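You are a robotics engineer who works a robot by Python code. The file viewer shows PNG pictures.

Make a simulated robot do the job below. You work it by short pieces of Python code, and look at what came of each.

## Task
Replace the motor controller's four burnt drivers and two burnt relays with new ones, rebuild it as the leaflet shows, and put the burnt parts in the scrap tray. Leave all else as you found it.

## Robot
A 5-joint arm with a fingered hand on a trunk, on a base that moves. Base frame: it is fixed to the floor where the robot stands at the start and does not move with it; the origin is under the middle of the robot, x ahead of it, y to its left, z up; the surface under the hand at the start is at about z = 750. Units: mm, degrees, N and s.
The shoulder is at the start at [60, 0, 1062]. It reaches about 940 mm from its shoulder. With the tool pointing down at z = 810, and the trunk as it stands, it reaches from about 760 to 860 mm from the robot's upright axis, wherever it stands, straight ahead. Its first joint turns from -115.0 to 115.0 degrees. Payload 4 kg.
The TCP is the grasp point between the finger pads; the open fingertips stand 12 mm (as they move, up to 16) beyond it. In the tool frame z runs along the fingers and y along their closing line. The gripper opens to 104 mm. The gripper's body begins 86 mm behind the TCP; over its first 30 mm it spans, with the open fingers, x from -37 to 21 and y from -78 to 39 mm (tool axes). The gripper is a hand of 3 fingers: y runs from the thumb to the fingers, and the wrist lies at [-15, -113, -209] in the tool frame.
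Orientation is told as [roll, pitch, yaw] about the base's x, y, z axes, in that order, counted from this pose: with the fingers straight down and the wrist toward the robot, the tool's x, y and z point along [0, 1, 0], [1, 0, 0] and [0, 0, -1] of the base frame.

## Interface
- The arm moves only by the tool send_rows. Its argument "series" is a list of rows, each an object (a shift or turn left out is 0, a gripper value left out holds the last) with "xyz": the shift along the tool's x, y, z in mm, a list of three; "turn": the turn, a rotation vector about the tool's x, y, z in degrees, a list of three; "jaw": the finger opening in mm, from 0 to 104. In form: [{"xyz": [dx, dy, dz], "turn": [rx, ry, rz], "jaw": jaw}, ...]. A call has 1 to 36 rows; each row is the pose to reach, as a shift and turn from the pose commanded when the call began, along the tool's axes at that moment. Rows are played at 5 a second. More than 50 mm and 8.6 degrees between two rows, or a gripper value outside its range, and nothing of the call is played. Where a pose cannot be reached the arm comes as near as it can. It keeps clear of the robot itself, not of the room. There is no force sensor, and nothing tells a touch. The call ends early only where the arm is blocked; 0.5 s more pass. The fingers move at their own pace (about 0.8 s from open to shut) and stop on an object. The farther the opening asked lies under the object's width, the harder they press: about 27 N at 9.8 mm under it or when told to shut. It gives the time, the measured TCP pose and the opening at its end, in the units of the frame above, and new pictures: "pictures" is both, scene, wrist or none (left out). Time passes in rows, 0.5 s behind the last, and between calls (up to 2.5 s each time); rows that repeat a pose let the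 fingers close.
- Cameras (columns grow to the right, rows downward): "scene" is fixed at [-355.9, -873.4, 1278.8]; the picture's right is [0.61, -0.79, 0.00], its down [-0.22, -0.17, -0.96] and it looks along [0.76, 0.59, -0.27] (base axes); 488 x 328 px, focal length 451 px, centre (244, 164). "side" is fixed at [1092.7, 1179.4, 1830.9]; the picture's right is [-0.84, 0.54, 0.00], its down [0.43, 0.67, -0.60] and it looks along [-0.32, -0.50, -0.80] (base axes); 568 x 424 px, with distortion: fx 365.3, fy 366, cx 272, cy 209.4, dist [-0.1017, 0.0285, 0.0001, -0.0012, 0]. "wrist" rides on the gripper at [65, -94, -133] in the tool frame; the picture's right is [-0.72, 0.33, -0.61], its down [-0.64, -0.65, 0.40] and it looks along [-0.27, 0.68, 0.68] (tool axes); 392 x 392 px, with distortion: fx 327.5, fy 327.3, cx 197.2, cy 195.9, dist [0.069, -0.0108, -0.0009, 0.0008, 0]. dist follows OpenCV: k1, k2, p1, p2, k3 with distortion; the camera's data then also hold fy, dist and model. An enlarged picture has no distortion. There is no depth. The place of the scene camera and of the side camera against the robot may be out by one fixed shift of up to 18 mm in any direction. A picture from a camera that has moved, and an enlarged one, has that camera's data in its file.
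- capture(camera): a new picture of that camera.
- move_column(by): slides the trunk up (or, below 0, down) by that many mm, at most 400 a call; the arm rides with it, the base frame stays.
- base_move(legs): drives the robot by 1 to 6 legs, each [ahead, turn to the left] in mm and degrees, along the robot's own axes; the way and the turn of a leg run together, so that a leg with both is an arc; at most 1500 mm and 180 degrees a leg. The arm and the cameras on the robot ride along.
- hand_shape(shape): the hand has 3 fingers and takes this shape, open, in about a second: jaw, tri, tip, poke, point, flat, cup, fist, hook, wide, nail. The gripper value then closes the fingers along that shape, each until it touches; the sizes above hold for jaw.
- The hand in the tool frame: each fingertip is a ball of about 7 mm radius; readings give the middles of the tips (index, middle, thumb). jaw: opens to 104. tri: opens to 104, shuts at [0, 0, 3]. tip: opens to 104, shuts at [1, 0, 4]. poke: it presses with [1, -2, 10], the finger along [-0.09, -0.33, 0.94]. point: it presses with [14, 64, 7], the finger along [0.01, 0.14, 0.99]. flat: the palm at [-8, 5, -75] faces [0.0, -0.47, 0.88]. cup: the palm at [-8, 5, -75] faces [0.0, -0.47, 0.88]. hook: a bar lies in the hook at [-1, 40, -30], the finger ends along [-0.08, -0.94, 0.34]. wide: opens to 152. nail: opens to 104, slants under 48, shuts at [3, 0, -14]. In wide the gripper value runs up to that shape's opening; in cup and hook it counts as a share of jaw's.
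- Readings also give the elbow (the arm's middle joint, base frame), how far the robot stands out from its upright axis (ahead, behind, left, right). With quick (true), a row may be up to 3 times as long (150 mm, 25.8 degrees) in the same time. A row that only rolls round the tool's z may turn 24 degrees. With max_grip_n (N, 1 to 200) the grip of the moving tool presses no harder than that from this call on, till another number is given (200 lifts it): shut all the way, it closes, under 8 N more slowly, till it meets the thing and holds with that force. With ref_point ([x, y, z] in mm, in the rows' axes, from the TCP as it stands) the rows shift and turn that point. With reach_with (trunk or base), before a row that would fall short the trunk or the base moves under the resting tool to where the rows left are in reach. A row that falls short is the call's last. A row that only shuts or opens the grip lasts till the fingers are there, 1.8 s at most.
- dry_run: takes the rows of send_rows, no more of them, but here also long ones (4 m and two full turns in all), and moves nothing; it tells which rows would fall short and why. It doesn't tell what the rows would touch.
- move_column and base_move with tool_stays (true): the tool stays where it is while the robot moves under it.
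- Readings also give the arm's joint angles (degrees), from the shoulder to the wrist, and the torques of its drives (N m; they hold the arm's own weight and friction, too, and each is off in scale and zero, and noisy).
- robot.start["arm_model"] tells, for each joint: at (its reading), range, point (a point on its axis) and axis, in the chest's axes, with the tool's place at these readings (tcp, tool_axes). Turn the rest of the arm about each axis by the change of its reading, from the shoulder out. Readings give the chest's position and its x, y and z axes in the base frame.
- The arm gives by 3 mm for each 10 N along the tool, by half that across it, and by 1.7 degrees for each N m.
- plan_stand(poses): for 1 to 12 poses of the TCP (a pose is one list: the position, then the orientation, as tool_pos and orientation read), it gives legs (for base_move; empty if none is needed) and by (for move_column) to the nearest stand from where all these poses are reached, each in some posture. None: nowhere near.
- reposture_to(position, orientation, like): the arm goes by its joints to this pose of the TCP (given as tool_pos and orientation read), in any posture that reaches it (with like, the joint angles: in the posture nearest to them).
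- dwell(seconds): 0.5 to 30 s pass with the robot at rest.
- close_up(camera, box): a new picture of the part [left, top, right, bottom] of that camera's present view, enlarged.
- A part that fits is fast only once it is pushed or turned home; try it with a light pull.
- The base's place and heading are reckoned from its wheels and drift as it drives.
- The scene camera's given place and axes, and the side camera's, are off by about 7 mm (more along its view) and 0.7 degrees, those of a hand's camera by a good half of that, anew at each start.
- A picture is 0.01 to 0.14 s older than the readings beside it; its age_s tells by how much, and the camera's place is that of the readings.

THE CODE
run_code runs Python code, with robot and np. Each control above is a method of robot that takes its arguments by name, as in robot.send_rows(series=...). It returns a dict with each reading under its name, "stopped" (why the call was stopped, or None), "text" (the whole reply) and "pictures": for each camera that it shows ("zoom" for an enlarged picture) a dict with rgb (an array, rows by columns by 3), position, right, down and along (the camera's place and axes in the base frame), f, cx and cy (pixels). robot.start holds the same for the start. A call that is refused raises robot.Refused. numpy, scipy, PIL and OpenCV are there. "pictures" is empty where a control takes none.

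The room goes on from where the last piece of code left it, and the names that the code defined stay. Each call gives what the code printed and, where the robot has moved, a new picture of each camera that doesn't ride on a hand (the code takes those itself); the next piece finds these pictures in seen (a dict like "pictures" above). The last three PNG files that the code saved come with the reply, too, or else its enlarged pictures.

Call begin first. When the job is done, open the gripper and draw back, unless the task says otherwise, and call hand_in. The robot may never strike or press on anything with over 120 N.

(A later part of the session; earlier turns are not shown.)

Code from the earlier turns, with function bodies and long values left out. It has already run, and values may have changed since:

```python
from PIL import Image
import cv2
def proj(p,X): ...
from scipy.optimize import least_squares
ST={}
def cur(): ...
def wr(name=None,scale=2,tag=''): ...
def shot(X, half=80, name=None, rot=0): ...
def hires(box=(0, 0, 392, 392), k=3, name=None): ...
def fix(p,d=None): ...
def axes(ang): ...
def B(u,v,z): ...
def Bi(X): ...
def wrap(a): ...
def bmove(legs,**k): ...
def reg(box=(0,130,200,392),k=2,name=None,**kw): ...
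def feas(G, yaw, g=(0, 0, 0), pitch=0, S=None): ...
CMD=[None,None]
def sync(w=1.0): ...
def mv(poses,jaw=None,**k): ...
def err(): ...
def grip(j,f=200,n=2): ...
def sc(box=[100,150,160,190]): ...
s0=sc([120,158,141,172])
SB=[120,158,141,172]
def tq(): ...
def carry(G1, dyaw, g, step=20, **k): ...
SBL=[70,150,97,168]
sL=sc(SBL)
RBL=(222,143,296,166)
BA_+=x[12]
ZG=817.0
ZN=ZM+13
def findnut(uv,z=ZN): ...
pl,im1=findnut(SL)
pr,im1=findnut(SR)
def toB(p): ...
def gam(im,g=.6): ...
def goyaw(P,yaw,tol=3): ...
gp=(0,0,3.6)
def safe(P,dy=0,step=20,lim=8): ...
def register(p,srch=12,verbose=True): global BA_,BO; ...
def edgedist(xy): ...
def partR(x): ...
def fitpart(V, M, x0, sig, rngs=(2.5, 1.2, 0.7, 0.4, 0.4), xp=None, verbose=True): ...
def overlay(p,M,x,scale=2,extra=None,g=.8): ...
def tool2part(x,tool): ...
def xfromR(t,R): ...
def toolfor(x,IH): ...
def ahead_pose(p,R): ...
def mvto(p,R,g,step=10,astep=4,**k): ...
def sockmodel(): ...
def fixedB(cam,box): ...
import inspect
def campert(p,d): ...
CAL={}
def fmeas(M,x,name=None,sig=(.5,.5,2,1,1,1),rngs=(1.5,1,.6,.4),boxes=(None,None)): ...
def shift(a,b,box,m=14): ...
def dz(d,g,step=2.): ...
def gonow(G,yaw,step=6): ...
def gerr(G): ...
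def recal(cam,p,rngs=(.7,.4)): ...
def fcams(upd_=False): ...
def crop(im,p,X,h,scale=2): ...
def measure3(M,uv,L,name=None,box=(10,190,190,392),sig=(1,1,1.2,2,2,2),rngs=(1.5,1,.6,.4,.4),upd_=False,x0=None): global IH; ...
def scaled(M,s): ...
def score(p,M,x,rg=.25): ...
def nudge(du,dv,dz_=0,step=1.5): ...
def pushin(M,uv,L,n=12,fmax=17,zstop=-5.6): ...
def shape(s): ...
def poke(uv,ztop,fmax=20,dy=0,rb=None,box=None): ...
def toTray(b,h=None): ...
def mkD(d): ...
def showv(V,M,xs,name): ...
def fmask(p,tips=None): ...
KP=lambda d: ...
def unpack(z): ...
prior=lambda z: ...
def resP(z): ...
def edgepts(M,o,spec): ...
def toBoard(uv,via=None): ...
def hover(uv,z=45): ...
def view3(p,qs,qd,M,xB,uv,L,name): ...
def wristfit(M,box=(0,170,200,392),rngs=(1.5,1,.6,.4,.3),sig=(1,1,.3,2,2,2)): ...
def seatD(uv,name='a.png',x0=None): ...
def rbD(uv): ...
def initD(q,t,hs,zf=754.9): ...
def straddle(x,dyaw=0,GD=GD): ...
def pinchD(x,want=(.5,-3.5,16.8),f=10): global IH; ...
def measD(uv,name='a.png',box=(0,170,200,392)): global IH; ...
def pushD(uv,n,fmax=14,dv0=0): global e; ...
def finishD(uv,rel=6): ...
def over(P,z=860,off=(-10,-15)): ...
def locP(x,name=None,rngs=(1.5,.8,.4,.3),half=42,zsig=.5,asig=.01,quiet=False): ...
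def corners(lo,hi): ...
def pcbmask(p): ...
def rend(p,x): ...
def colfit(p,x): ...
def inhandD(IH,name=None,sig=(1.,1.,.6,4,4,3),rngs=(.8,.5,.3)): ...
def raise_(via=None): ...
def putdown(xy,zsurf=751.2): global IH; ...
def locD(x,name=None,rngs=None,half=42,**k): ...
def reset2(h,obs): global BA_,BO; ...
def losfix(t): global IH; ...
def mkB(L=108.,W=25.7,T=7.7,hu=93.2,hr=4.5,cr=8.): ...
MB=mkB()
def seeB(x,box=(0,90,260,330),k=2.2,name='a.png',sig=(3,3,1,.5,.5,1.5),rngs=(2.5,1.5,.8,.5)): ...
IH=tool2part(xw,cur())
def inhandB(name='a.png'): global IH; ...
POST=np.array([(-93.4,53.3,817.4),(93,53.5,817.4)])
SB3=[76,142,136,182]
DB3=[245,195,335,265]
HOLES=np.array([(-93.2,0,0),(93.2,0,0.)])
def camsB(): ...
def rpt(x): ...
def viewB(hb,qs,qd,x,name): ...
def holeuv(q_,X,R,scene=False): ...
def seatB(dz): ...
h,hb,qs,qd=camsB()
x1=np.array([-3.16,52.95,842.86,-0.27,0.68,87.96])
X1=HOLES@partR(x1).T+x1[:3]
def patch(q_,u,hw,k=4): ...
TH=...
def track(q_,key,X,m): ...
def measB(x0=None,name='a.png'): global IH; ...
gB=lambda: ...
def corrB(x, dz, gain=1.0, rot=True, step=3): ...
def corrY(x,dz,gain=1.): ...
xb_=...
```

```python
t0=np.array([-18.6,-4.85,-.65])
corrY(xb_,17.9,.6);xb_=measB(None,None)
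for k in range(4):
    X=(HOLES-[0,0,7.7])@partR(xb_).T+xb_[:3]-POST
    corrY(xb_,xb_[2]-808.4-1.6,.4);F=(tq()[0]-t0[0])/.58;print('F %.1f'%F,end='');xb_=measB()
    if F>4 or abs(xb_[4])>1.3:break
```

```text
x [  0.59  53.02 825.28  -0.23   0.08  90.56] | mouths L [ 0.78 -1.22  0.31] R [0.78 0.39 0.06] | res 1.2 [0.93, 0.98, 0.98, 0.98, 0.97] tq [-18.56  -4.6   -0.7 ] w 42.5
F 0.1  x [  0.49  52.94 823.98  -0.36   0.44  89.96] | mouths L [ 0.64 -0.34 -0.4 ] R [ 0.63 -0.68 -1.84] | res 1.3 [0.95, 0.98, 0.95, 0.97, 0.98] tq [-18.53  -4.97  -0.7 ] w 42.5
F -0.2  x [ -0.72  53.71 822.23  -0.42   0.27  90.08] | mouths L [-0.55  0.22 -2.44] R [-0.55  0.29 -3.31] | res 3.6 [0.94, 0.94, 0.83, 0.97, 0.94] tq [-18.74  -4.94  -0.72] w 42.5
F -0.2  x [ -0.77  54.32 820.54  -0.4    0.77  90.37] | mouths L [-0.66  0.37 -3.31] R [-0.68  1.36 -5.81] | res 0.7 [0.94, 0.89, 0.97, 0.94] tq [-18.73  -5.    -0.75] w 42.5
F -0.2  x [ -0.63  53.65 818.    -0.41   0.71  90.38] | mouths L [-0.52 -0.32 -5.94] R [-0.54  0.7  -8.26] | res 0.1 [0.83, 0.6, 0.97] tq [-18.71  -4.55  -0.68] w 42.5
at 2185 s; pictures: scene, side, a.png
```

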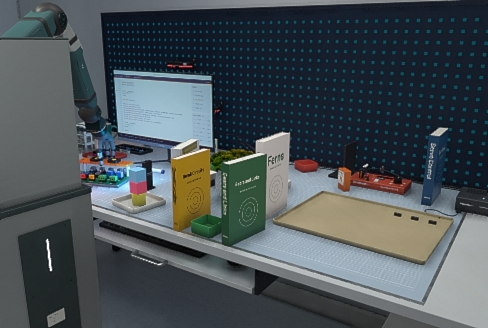

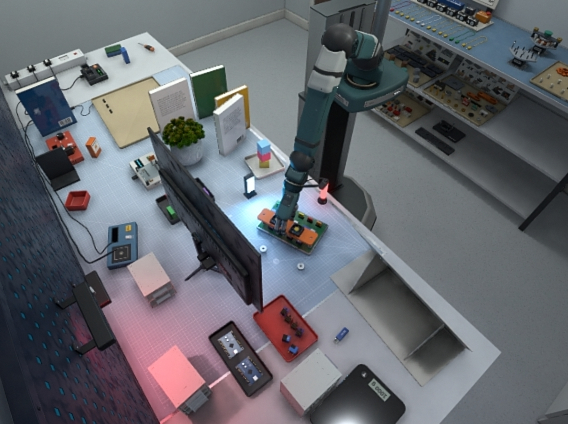

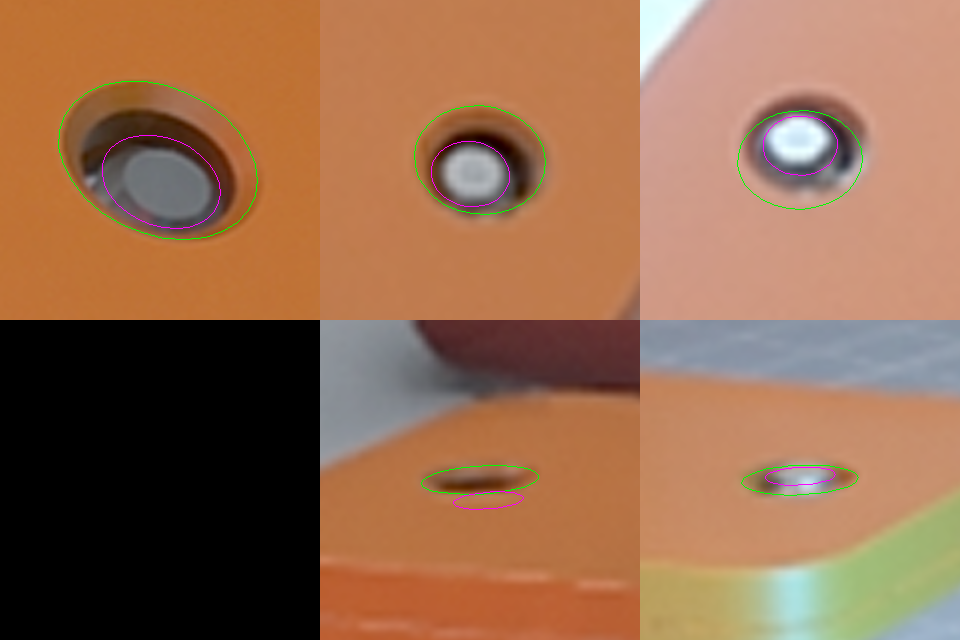

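```python
for k in range(10):
    mvto(CMD[0]+[0,0,-1.5],CMD[1],gp,2);F=(tq()[0]-t0[0])/.58;zt=Bi(cur()[0]+cur()[1]@IH[0])[2];print('F %.1f'%F,'top %.1f'%zt,err())
    if F>6:break
Image.fromarray(cv2.resize(gam(sc(SB3),.7),None,fx=2,fy=2,interpolation=cv2.INTER_CUBIC)).save('a.png')
```

```text
F -0.4 top 816.7 [ 0.12 -1.05 -1.01]
F -0.4 top 816.0 [ 1.56 -0.54 -0.21]
F -0.4 top 814.0 [ 0.86 -0.62 -0.71]
F -0.2 top 811.2 [ 0.71 -0.63 -2.01]
F -0.1 top 811.7 [ 1.38 -0.92 -0.01]
F -0.4 top 810.0 [ 1.07 -0.67 -0.21]
F -0.4 top 808.1 [ 0.17  0.45 -0.61]
F 1.7 top 807.6 [0.33 0.32 0.39]
F 4.9 top 808.0 [ 0.76 -0.41  2.29]
F 6.8 top 807.8 [ 0.84 -0.48  3.59]
at 2190 s; pictures: scene, side, a.png
```

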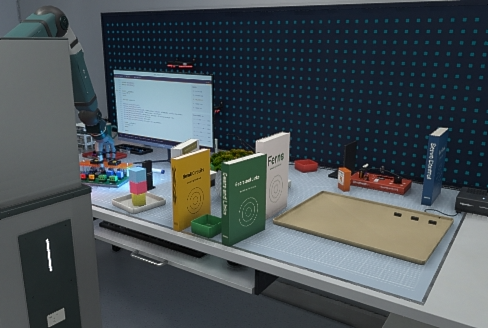

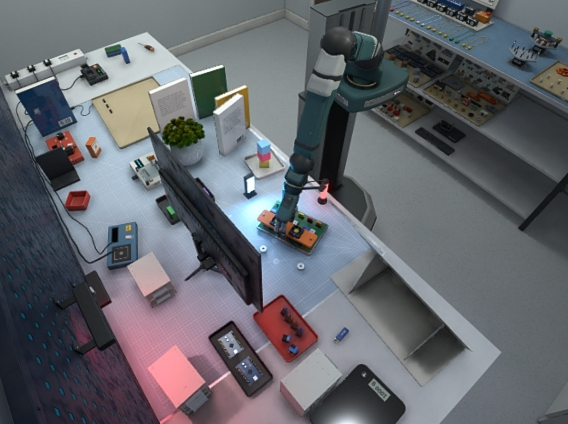

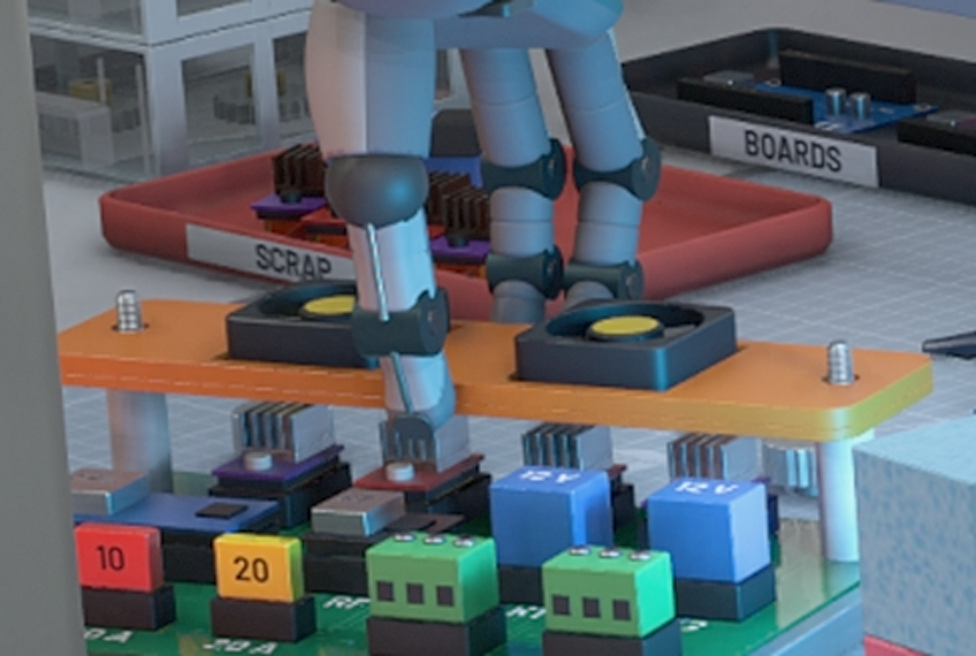

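```python
mvto(CMD[0]+[0,0,-0+2.5],CMD[1],gp,2);grip(56,22,2);grip(64,22,2);mvto(CMD[0]+[0,0,20],CMD[1],gp,4);mvto(CMD[0]+[0,0,45],CMD[1],gp,10);sync()
shape('tip');grip(36,8,3);sync();carry(B(45,20,915),0,gp,20)
h=reg((0,100,240,392),3,'a.png',nmin=2,srch=6);hb=toB(h)
qs=campert(fixedB('scene',SB3),CAL['scene']);qd=campert(fixedB('side',DB3),CAL['side'])
Image.fromarray(cv2.resize(gam(qs['rgb'],.7),None,fx=2,fy=2,interpolation=cv2.INTER_CUBIC)).save('b.png');Image.fromarray(cv2.resize(gam(qd['rgb'],.7),None,fx=2,fy=2,interpolation=cv2.INTER_CUBIC)).save('c.png')
MBe=dict(MB);MBe['edges']=[E for E in MB['edges'] if E[5]]
print(fitpart([hb,qd,qs],MBe,np.r_[-.2,53.4,808.2,0,0,90.],(.3,1,1,1,.7,.7),rngs=(1.2,.8,.5,.4)))
```

```text
reg n=6 err med 0.01 max 0.07 BO [495.26 685.62   0.06] ang 38.92 tilt [0. 0.] TCP [ 45.34  18.71 918.44] ori [ 0.   -0.1  -3.72]
fit [ -0.2   53.39 808.42  -0.36   0.04  89.88] n 347 inl 345 sd [0.3  0.06 0.07 0.2  0.05 0.05]
[ -0.2   53.39 808.42  -0.36   0.04  89.88]
at 2200 s; pictures: scene, side, a.png, b.png, c.png
```

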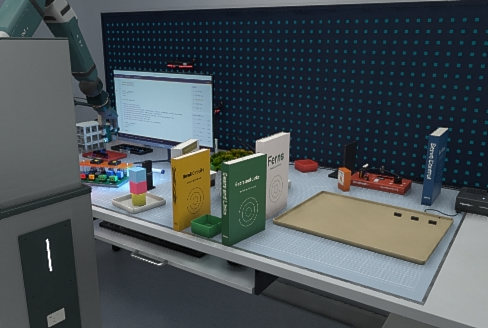

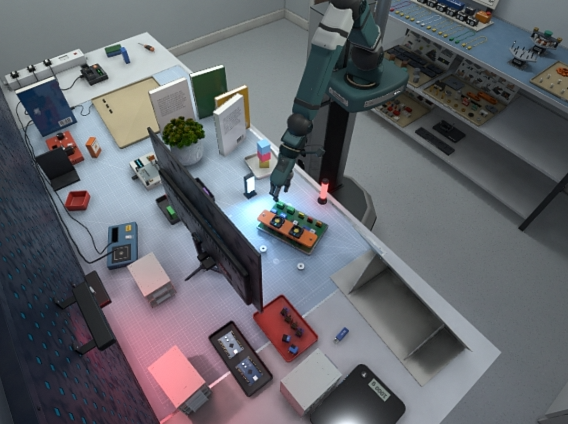

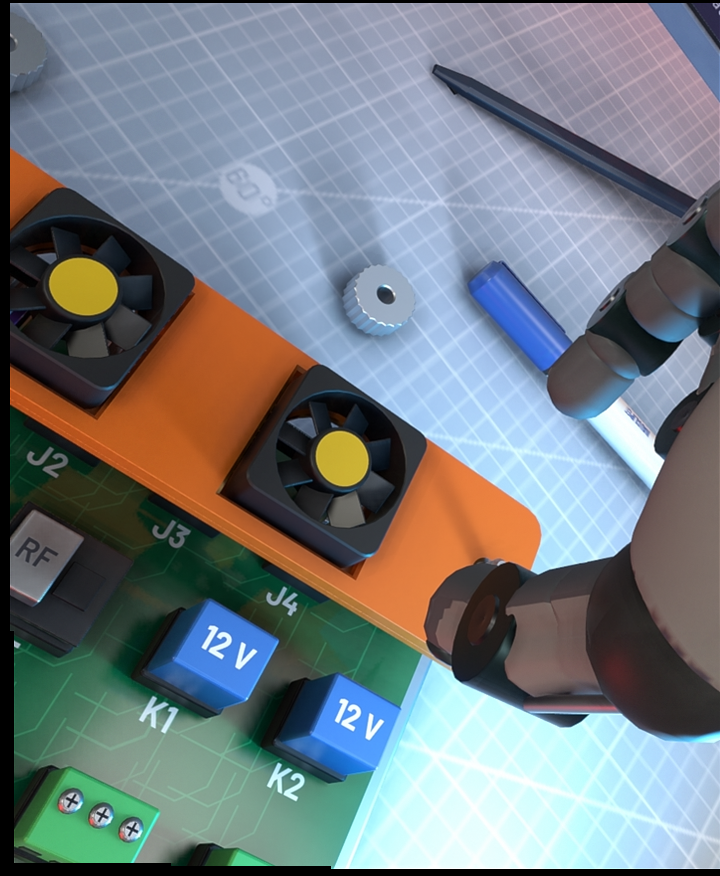

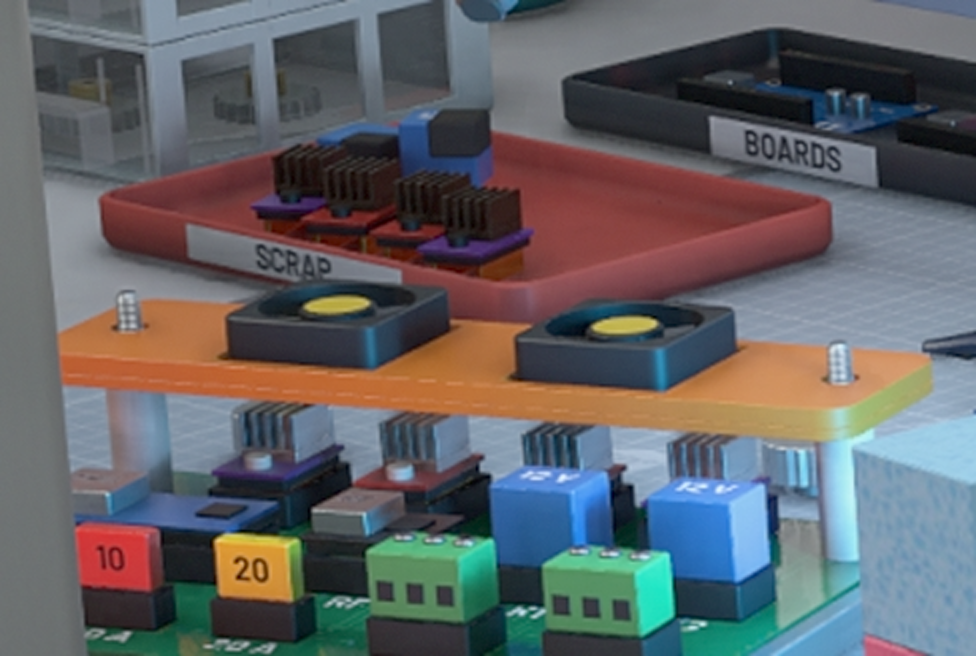

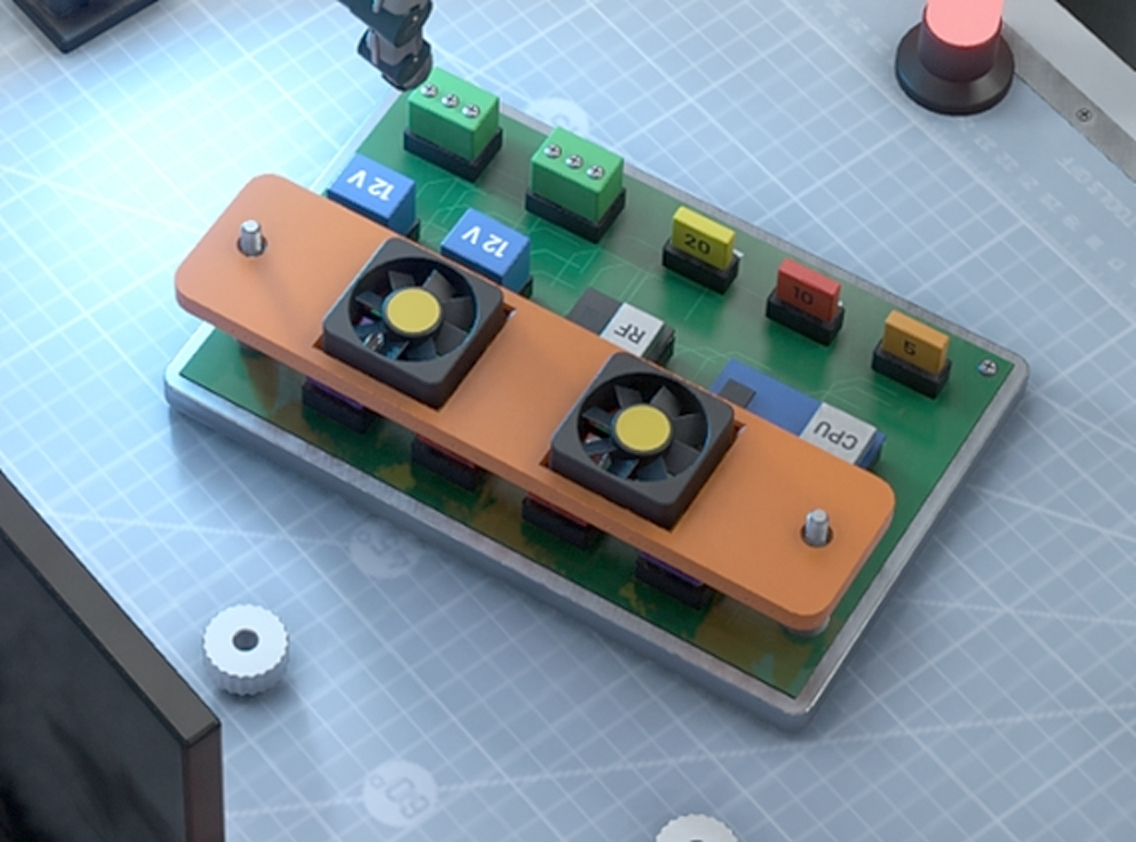

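```python
EF=[]
for s in(-1,1):
    for ax in(0,1):
        A=np.zeros(3);A[ax]=s*20;Bq=A.copy();A[1-ax]=-16;Bq[1-ax]=16;n=np.zeros(3);n[ax]=s;EF.append((A,Bq,n,np.array([0,0,1.]),0.,False,1.))
for k in range(16):
    a0,a1=2*np.pi*k/16,2*np.pi*(k+1)/16;EF.append((7.6*np.array([np.cos(a0),np.sin(a0),0]),7.6*np.array([np.cos(a1),np.sin(a1),0]),np.array([np.cos(a0+.2),np.sin(a0+.2),0]),np.array([0,0,1.]),0.,False,1.))
MF=dict(boxes=[],edges=EF,blades=[],feat='rgb',thr=2)
for u in(-37.4,37.4): print(fitpart([hb,qd,qs],MF,np.r_[u,53.4,817.4,0,0,90.],(1,1,1,1.5,1.5,2),rngs=(1.2,.8,.5,.4),verbose=False))
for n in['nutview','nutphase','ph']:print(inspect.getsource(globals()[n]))
print(ZN,ZG,SB,SBL,RBL,pl,pr)
Image.fromarray(np.hstack([gam(s0,.7),gam(sL,.7)])).save('a.png');Image.fromarray(np.hstack([gam(sc(SB),.7),gam(sc(SBL),.7)])).save('b.png')
```

```text
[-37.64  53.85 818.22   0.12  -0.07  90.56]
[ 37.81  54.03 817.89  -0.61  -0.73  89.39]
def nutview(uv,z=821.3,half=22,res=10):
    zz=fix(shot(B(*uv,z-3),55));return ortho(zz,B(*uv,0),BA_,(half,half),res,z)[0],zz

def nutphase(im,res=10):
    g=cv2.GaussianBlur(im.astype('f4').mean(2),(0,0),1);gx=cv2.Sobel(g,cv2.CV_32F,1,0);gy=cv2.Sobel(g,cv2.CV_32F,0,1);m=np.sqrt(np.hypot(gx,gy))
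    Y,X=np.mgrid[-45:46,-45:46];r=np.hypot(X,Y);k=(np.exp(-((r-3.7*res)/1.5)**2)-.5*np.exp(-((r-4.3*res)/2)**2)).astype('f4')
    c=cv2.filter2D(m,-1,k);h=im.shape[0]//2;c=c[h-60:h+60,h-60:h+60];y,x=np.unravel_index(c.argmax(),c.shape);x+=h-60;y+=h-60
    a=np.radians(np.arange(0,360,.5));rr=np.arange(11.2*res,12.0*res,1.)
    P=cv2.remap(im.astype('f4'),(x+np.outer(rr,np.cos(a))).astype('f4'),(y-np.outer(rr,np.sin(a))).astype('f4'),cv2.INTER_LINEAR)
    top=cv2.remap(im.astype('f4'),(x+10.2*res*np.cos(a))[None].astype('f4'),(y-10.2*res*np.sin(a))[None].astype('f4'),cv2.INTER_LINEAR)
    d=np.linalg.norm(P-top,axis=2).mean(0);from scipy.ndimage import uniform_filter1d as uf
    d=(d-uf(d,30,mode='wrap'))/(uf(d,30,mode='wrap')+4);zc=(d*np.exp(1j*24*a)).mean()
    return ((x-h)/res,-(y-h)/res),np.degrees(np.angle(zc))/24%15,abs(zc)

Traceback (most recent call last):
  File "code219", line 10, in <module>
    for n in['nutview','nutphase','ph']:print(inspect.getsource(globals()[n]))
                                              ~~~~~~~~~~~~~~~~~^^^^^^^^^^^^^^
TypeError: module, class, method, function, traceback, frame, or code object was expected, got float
at 2200 s; pictures: none, as the robot has not moved
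```

```python
print(ZN,ZG,SB,SBL,RBL,pl,pr)
Image.fromarray(np.hstack([gam(s0,.7),gam(sL,.7)])).save('a.png');Image.fromarray(np.hstack([gam(sc(SB),.7),gam(sc(SBL),.7)])).save('b.png')
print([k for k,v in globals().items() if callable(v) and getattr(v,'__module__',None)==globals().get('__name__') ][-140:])
```

```text
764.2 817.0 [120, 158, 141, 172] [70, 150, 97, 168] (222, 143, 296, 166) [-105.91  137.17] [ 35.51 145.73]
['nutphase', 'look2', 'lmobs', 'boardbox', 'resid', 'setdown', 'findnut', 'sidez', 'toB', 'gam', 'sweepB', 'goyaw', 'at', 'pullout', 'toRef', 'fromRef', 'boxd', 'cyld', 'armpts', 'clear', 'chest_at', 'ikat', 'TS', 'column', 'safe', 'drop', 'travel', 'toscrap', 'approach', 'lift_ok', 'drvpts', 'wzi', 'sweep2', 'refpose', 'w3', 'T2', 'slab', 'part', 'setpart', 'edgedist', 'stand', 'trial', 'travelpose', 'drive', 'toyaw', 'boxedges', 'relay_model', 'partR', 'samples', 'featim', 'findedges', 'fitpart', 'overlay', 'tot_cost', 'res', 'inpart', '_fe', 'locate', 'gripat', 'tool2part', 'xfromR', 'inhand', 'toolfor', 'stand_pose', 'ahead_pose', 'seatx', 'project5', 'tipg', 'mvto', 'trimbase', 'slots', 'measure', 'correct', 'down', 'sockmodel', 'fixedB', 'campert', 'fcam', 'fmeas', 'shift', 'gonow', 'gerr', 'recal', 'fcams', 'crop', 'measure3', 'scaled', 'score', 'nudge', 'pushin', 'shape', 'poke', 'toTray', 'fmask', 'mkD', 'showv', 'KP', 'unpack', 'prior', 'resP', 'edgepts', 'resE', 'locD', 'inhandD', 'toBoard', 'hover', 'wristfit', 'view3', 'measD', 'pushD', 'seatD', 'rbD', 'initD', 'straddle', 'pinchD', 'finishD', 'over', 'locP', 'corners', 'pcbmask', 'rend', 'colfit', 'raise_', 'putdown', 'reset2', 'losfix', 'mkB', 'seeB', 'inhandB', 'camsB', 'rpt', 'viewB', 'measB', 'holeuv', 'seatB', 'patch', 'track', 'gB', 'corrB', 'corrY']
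at 2200 s; pictures: a.png, b.png
```

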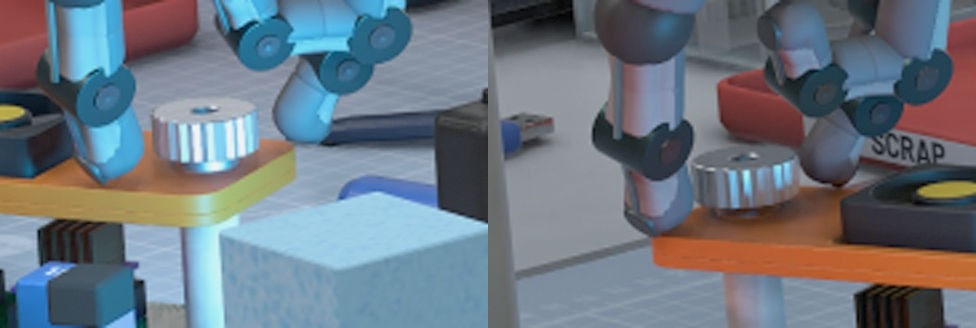

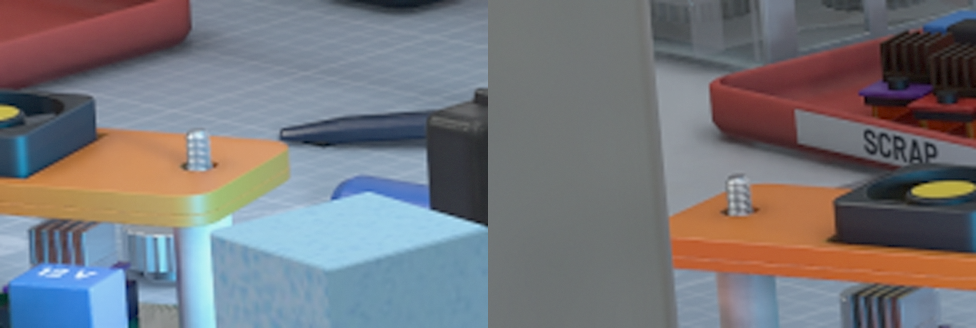

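```python
gp=(0.3,0,5.)
NRp=(93.0,53.5);NLp=(-93.4,53.3)
carry(B(45,20,915),0,gp,20);goyaw(B(*NRp,817),BA_-4);print(edgedist(ST['robot x, y, heading'][:2]))
carry(B(45,20,915),0,gp,20);reg((0,130,220,392),2,None,srch=8)
safe(B(36.7,145.5,870),0,20);safe(B(36.7,145.5,800),0,15);sync()
nu,im=findnut((36.7,145.5));print(nu);Image.fromarray(gam(im,.8)).save('a.png')
wr('b.png')
```

```text
stand [122.5, 230.5, 104.3] yaw off 0.04 r 608
287.2574811247707
reg n=6 err med 0.02 max 0.05 BO [494.06 685.88   0.36] ang 39.14 tilt [0.03 0.03] TCP [ 44.98  21.07 919.84] ori [-0.06  0.    0.46]
[ 39.1 146.6]
at 2206 s; pictures: scene, side, a.png, b.png
```

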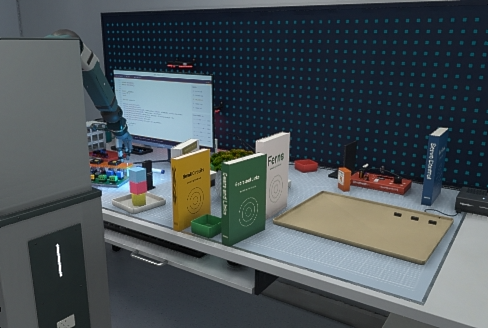

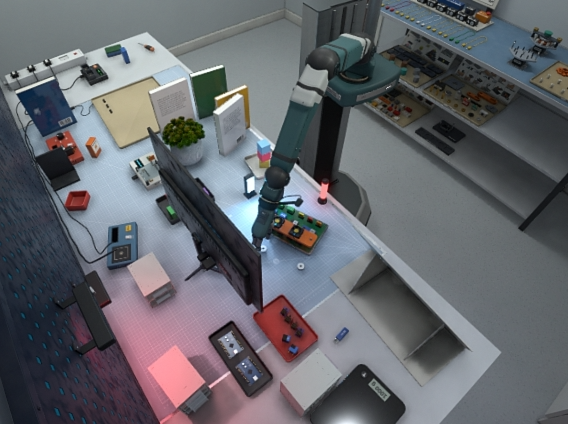

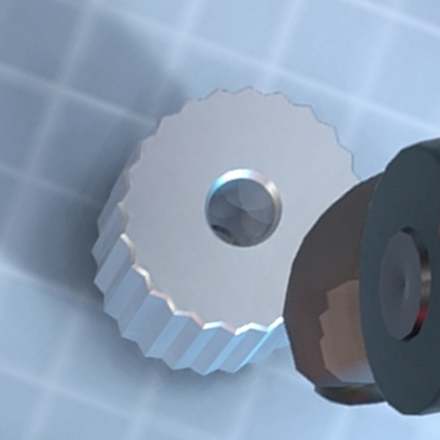

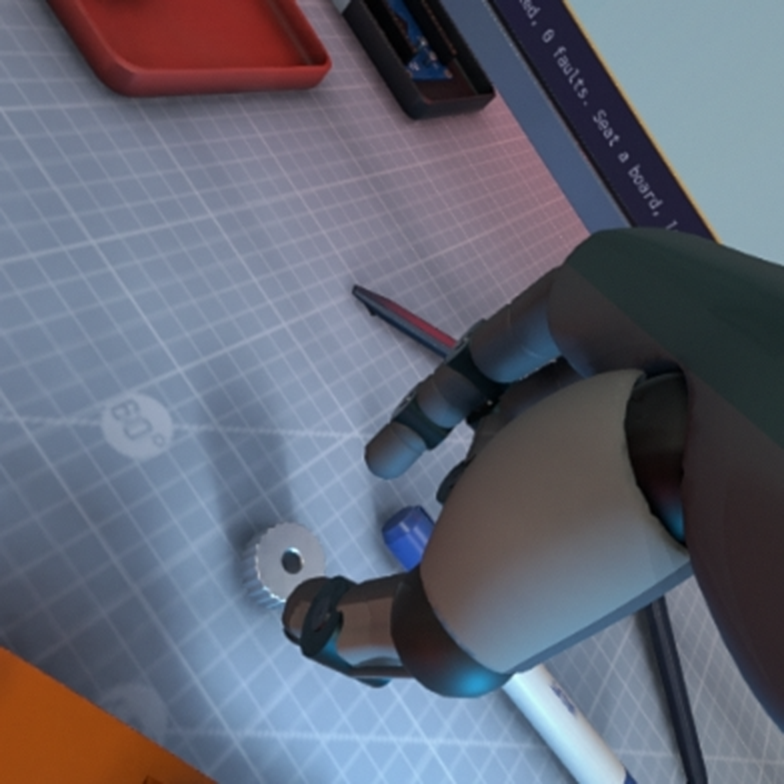

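```python
def takenut(nu):
    P=B(*nu,778);carry(P,0,gp,8);sync(.5);nu,im=findnut(nu);P=B(*nu,778);e=gerr(P);print(nu,e)
    Gc=CMD[0]+CMD[1]@np.array(gp)+e;carry(Gc,0,gp,3);t0=tq();carry(Gc+[0,0,-17.8],0,gp,4)
    nu,im=findnut(nu);print(nu,gerr(B(*nu,760)),tq()-t0,ST['fingertips']);Image.fromarray(gam(im,.8)).save('a.png');return nu
nu=takenut(nu);shot(B(*nu,760),55,'b.png')
```

```text
[ 37.5 145.6] [-0.76 -0.12  0.96]
[ 39.2 146.5] [-0.59  0.04 -0.44] [-0.03 -0.09 -0.02] [[0.0, 24.8, 3.5], [-8.9, -2.9, -47.9], [0.4, -26.0, 2.5]]
at 2209 s; pictures: scene, side, a.png, b.png
```

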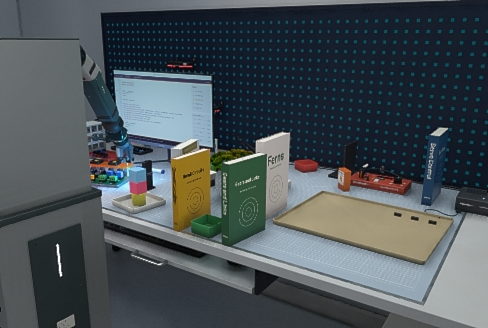

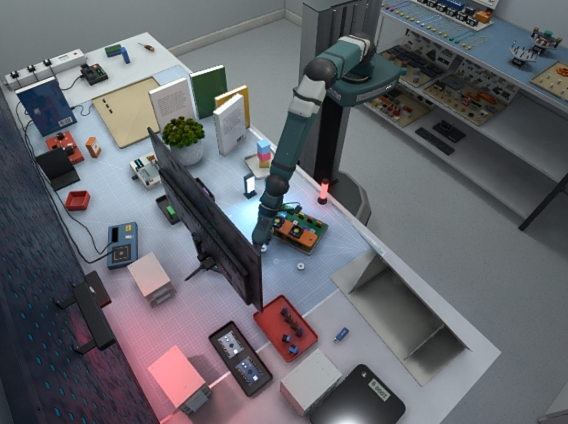

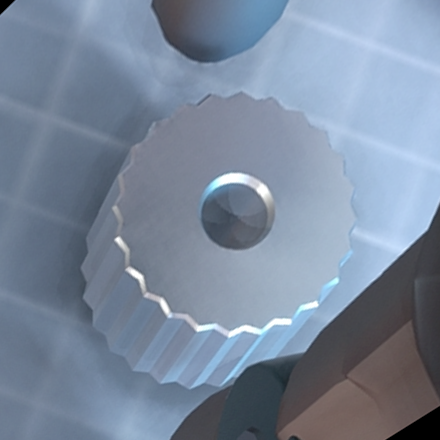

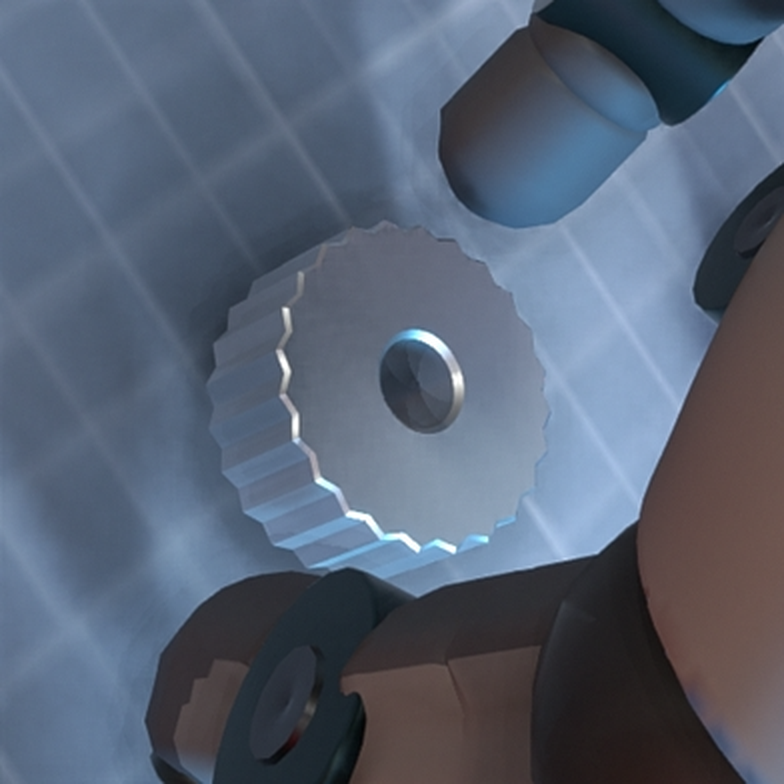

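```python
def ring(r,z,N,up,sil,w=1.,inner=False):
    E=[]
    for k in range(N):
        a0,a1=2*np.pi*k/N,2*np.pi*(k+1)/N;am=(a0+a1)/2;rr=r/np.cos(np.pi/N)**.67
        E.append((np.array([rr*np.cos(a0),rr*np.sin(a0),z]),np.array([rr*np.cos(a1),rr*np.sin(a1),z]),np.array([np.cos(am),np.sin(am),0])*(-1 if inner else 1),np.array([0,0,up*1.]),0.,sil,w))
    return E
MN=dict(boxes=[],edges=ring(11.75,0,24,1,False)+ring(3.8,0,10,1,False,1.5,True)+ring(11.75,-9,24,-1,True,.7),blades=[],feat='rgb',thr=2)
def seeN(x,name=None,sig=(1,1,.3,3,3,.01),rngs=(1,.7,.5)):
    p=fmask(fix(shot(x[:3]+[0,0,-3],48)));x=fitpart([p],MN,x,sig,rngs=rngs,verbose=False)
    if name:Image.fromarray(overlay(p,MN,x)).save(name)
    print('  nut',Bi(x[:3]),x[3:5],'in tool',tool2part(x,cur())[0]);return x
xn=seeN(np.r_[B(*nu,ZN),0,0,BA_],sig=(1,1,.5,.01,.01,.01))
t=tool2part(xn,cur())[0];mvto(CMD[0]+cur()[1]@(t-[.3,-.3,.2]),CMD[1],gp,2);xn=seeN(xn,sig=(1.5,1.5,.3,.01,.01,.01),rngs=(1.5,1,.7,.5))
grip(0,8,4);print(ST['gripper_width'],ST['fingertips']);xn=seeN(xn,'a.png',rngs=(1.5,1,.7,.5));IH=tool2part(xn,cur())
mvto(CMD[0]+[0,0,10],CMD[1],gp,3);mvto(CMD[0]+[0,0,75],CMD[1],gp,10)
carry(B(*NRp,842),0,gp,12);sync()
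P_,R_=cur();xn=seeN(xfromR(P_+R_@IH[0],R_@IH[1]),'b.png');IH=tool2part(xn,cur());print(ST['gripper_width'])
Image.fromarray(cv2.resize(gam(sc([118,152,139,166]),.7),None,fx=2,fy=2,interpolation=cv2.INTER_CUBIC)).save('c.png')
```

```text
nut [ 38.98 146.21 764.21] [-0.  0.] in tool [ 0.92 -0.7   1.23]
  nut [ 38.23 145.67 764.22] [-0.  0.] in tool [ 0.04 -0.39  0.62]
21.4 [[-0.4, 17.0, 3.4], [-8.7, -2.7, -57.8], [0.7, -16.5, 2.6]]
  nut [ 38.13 146.3  764.27] [-0.23  1.48] in tool [0.19 0.16 0.68]
  nut [ 94.95  52.69 848.17] [0.36 1.52] in tool [0.05 0.11 0.67]
21.4
at 2218 s; pictures: scene, side, a.png, b.png, c.png
```

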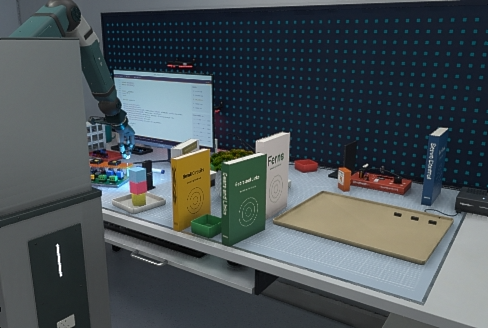

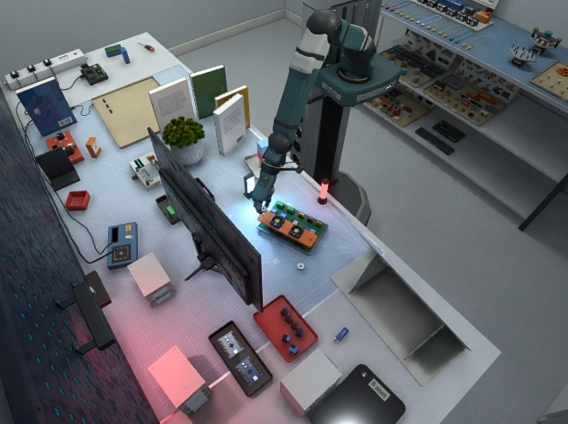

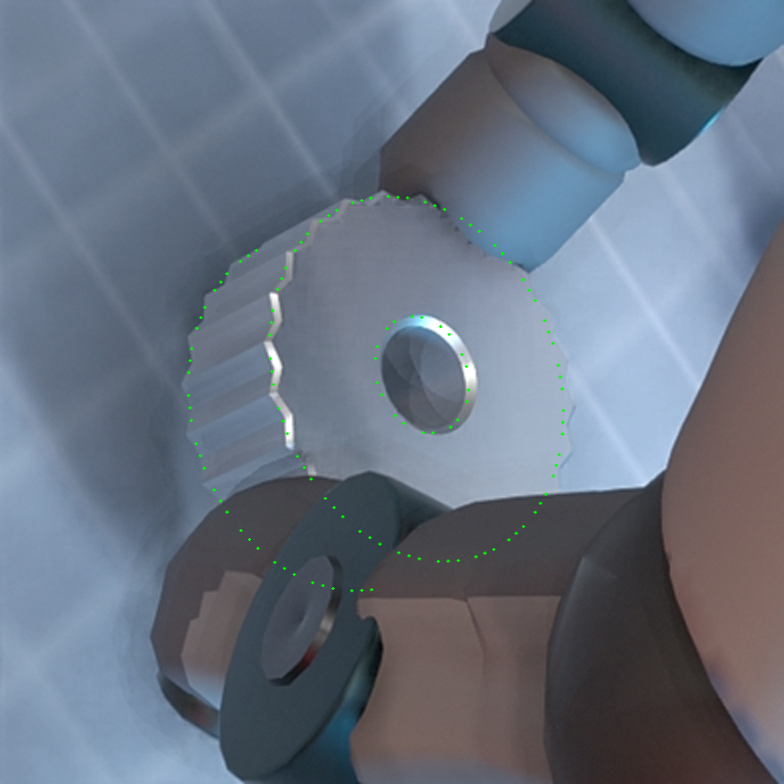

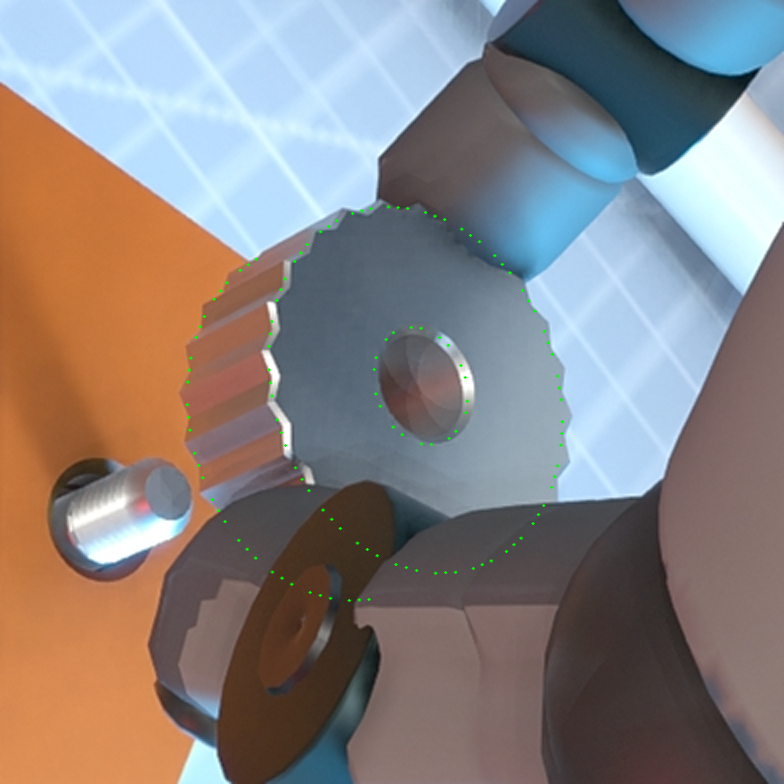

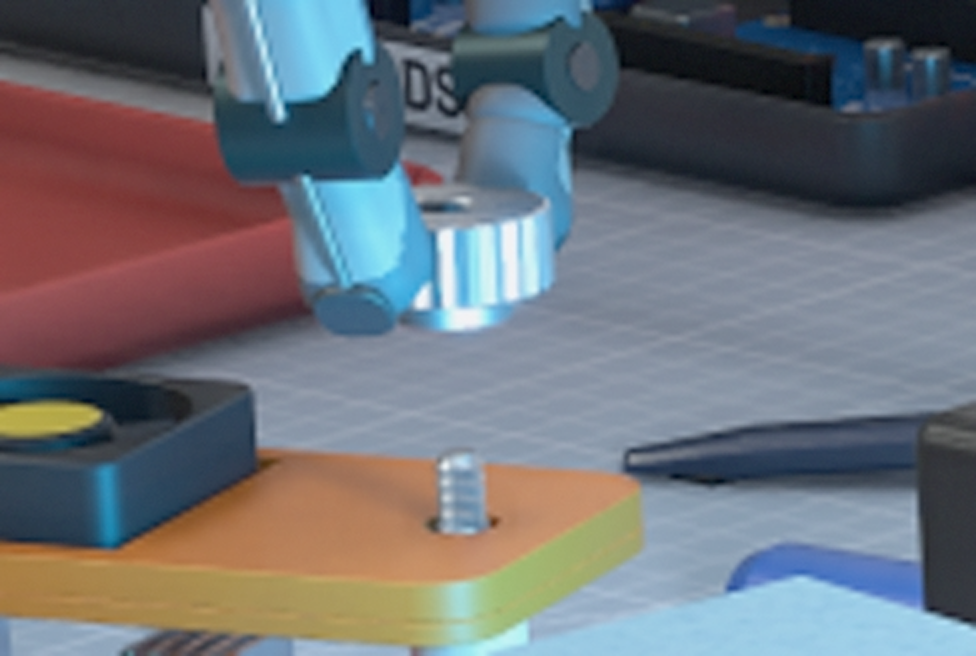

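```python
MPo=dict(boxes=[],edges=ring(4.5,-9,14,1,False,1.,True),blades=[],feat='rgb',thr=2)
def measN(post,box,name='a.png'):
    global IH
    h=register(hires((0,150,220,392),2.2),4,verbose=False,nmin=2);P_,R_=h['tool']
    x=xfromR(P_+R_@IH[0],R_@IH[1]);p=shot(x[:3]+[0,0,-8],56);p['tool']=(P_,R_);p=toB(fmask(fix(p)));xB=np.r_[Bi(x[:3]),x[3],x[4],90.]
    xB=fitpart([p],MN,xB,(1,1,.1,2,2,.01),rngs=(1,.7,.5),verbose=False);IH=tool2part(np.r_[B(*xB[:3]),xB[3],xB[4],BA_],(P_,R_))
    qs=campert(fixedB('scene',box),CAL['scene']);ci=lambda r,z:np.array([[post[0]+r*np.cos(a),post[1]+r*np.sin(a),z] for a in np.linspace(0,6.283,30)])
    ex=[ci(2.9,816.6),ci(2.9,808.4)];a=overlay(p,MN,xB,extra=ex,g=.7);b=overlay(qs,MN,xB,2,extra=ex,g=.7)
    if name:Image.fromarray(np.hstack([a[:656],b[:,150:830]])).save(name)
    e=xB[:3]-[post[0],post[1],817.4+13];print('  nut bottom rel. post top',e,'tilt',xB[3:5],'reg',h['ok'],'tq',tq(),'w',ST['gripper_width']);return e
def corrN(e,z,gain=1.):
    e1,e2=axes(BA_);mvto(CMD[0]-gain*(e[0]*e1+e[1]*e2)+[0,0,z-e[2]],CMD[1],gp,3)
NB=[118,154,139,168];e=measN(NRp,NB,'a.png');corrN(e,4);e=measN(NRp,NB,'b.png')
```

```text
nut bottom rel. post top [ 0.49 -0.68 18.06] tilt [0.72 1.5 ] reg True tq [-18.13  -5.07  -0.48] w 21.4
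  nut bottom rel. post top [-0.31  0.54  3.85] tilt [0.86 1.41] reg True tq [-18.42  -4.59  -0.59] w 21.4
at 2219 s; pictures: scene, side, a.png, b.png
```

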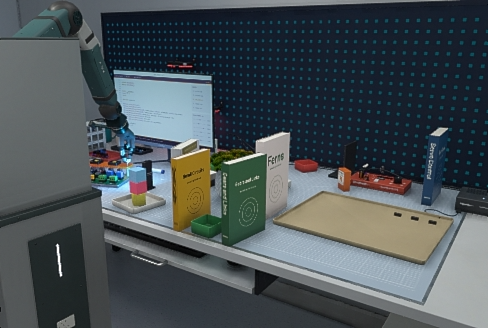

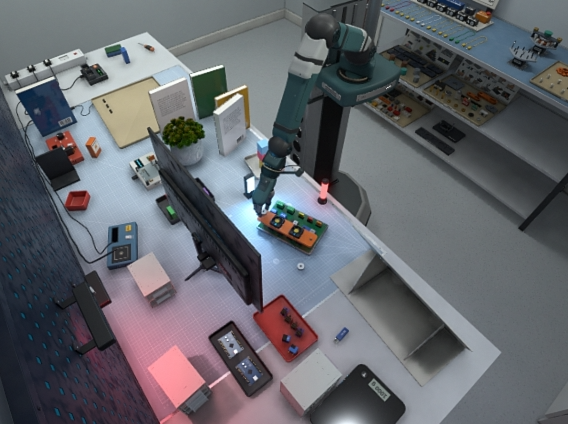

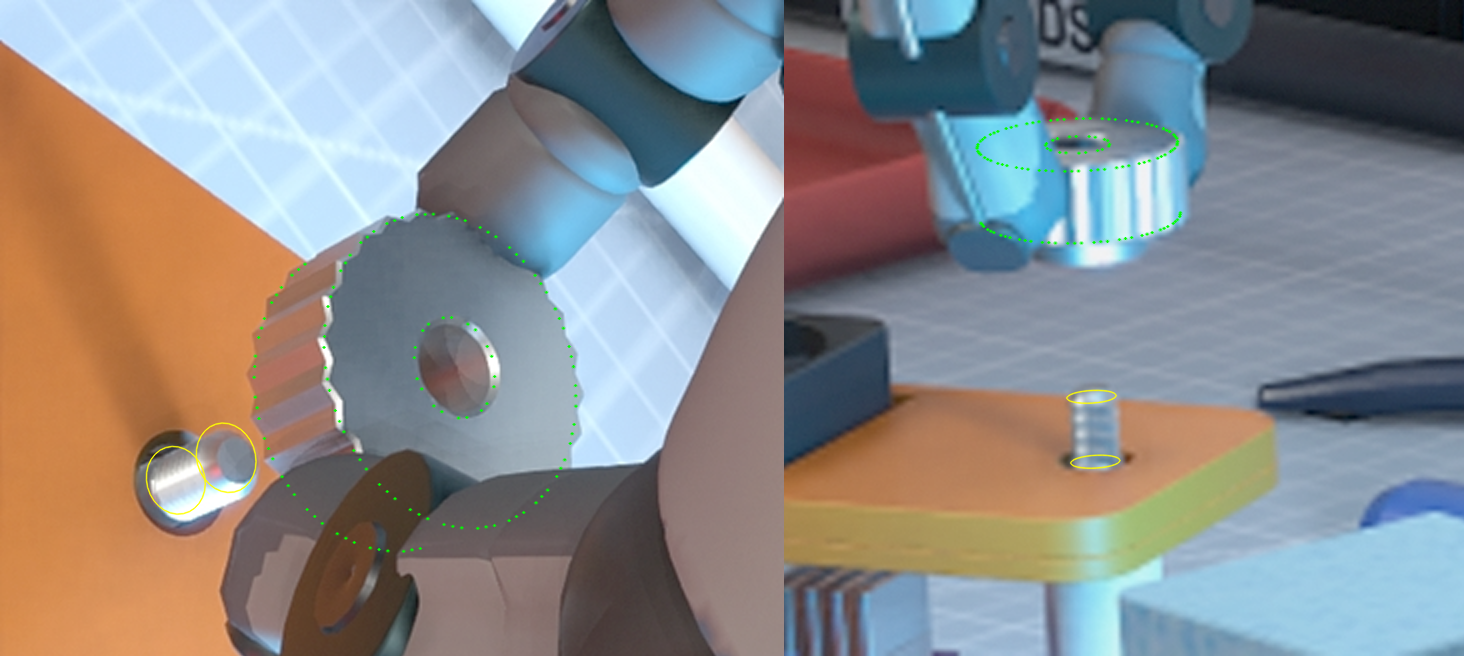

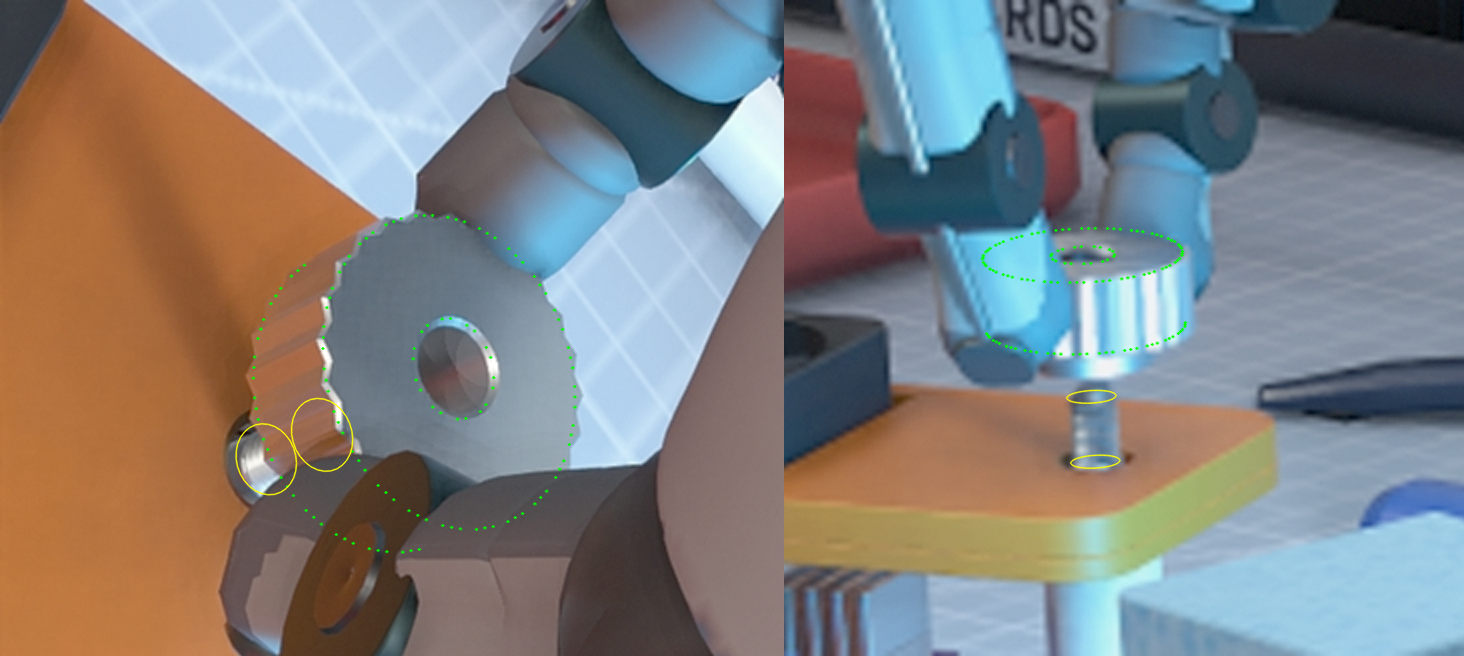

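```python
import inspect
print(e,tq())
corrN(e,1.0,.8);e=measN(NRp,NB)
t0=tq();print(t0)
```

```text
[-0.31  0.54  3.85] [-18.42  -4.59  -0.59]
  nut bottom rel. post top [-0.21  0.23  1.01] tilt [0.95 1.42] reg True tq [-18.36  -4.98  -0.49] w 21.4
[-18.36  -4.98  -0.49]
at 2220 s; pictures: scene, side, a.png
```

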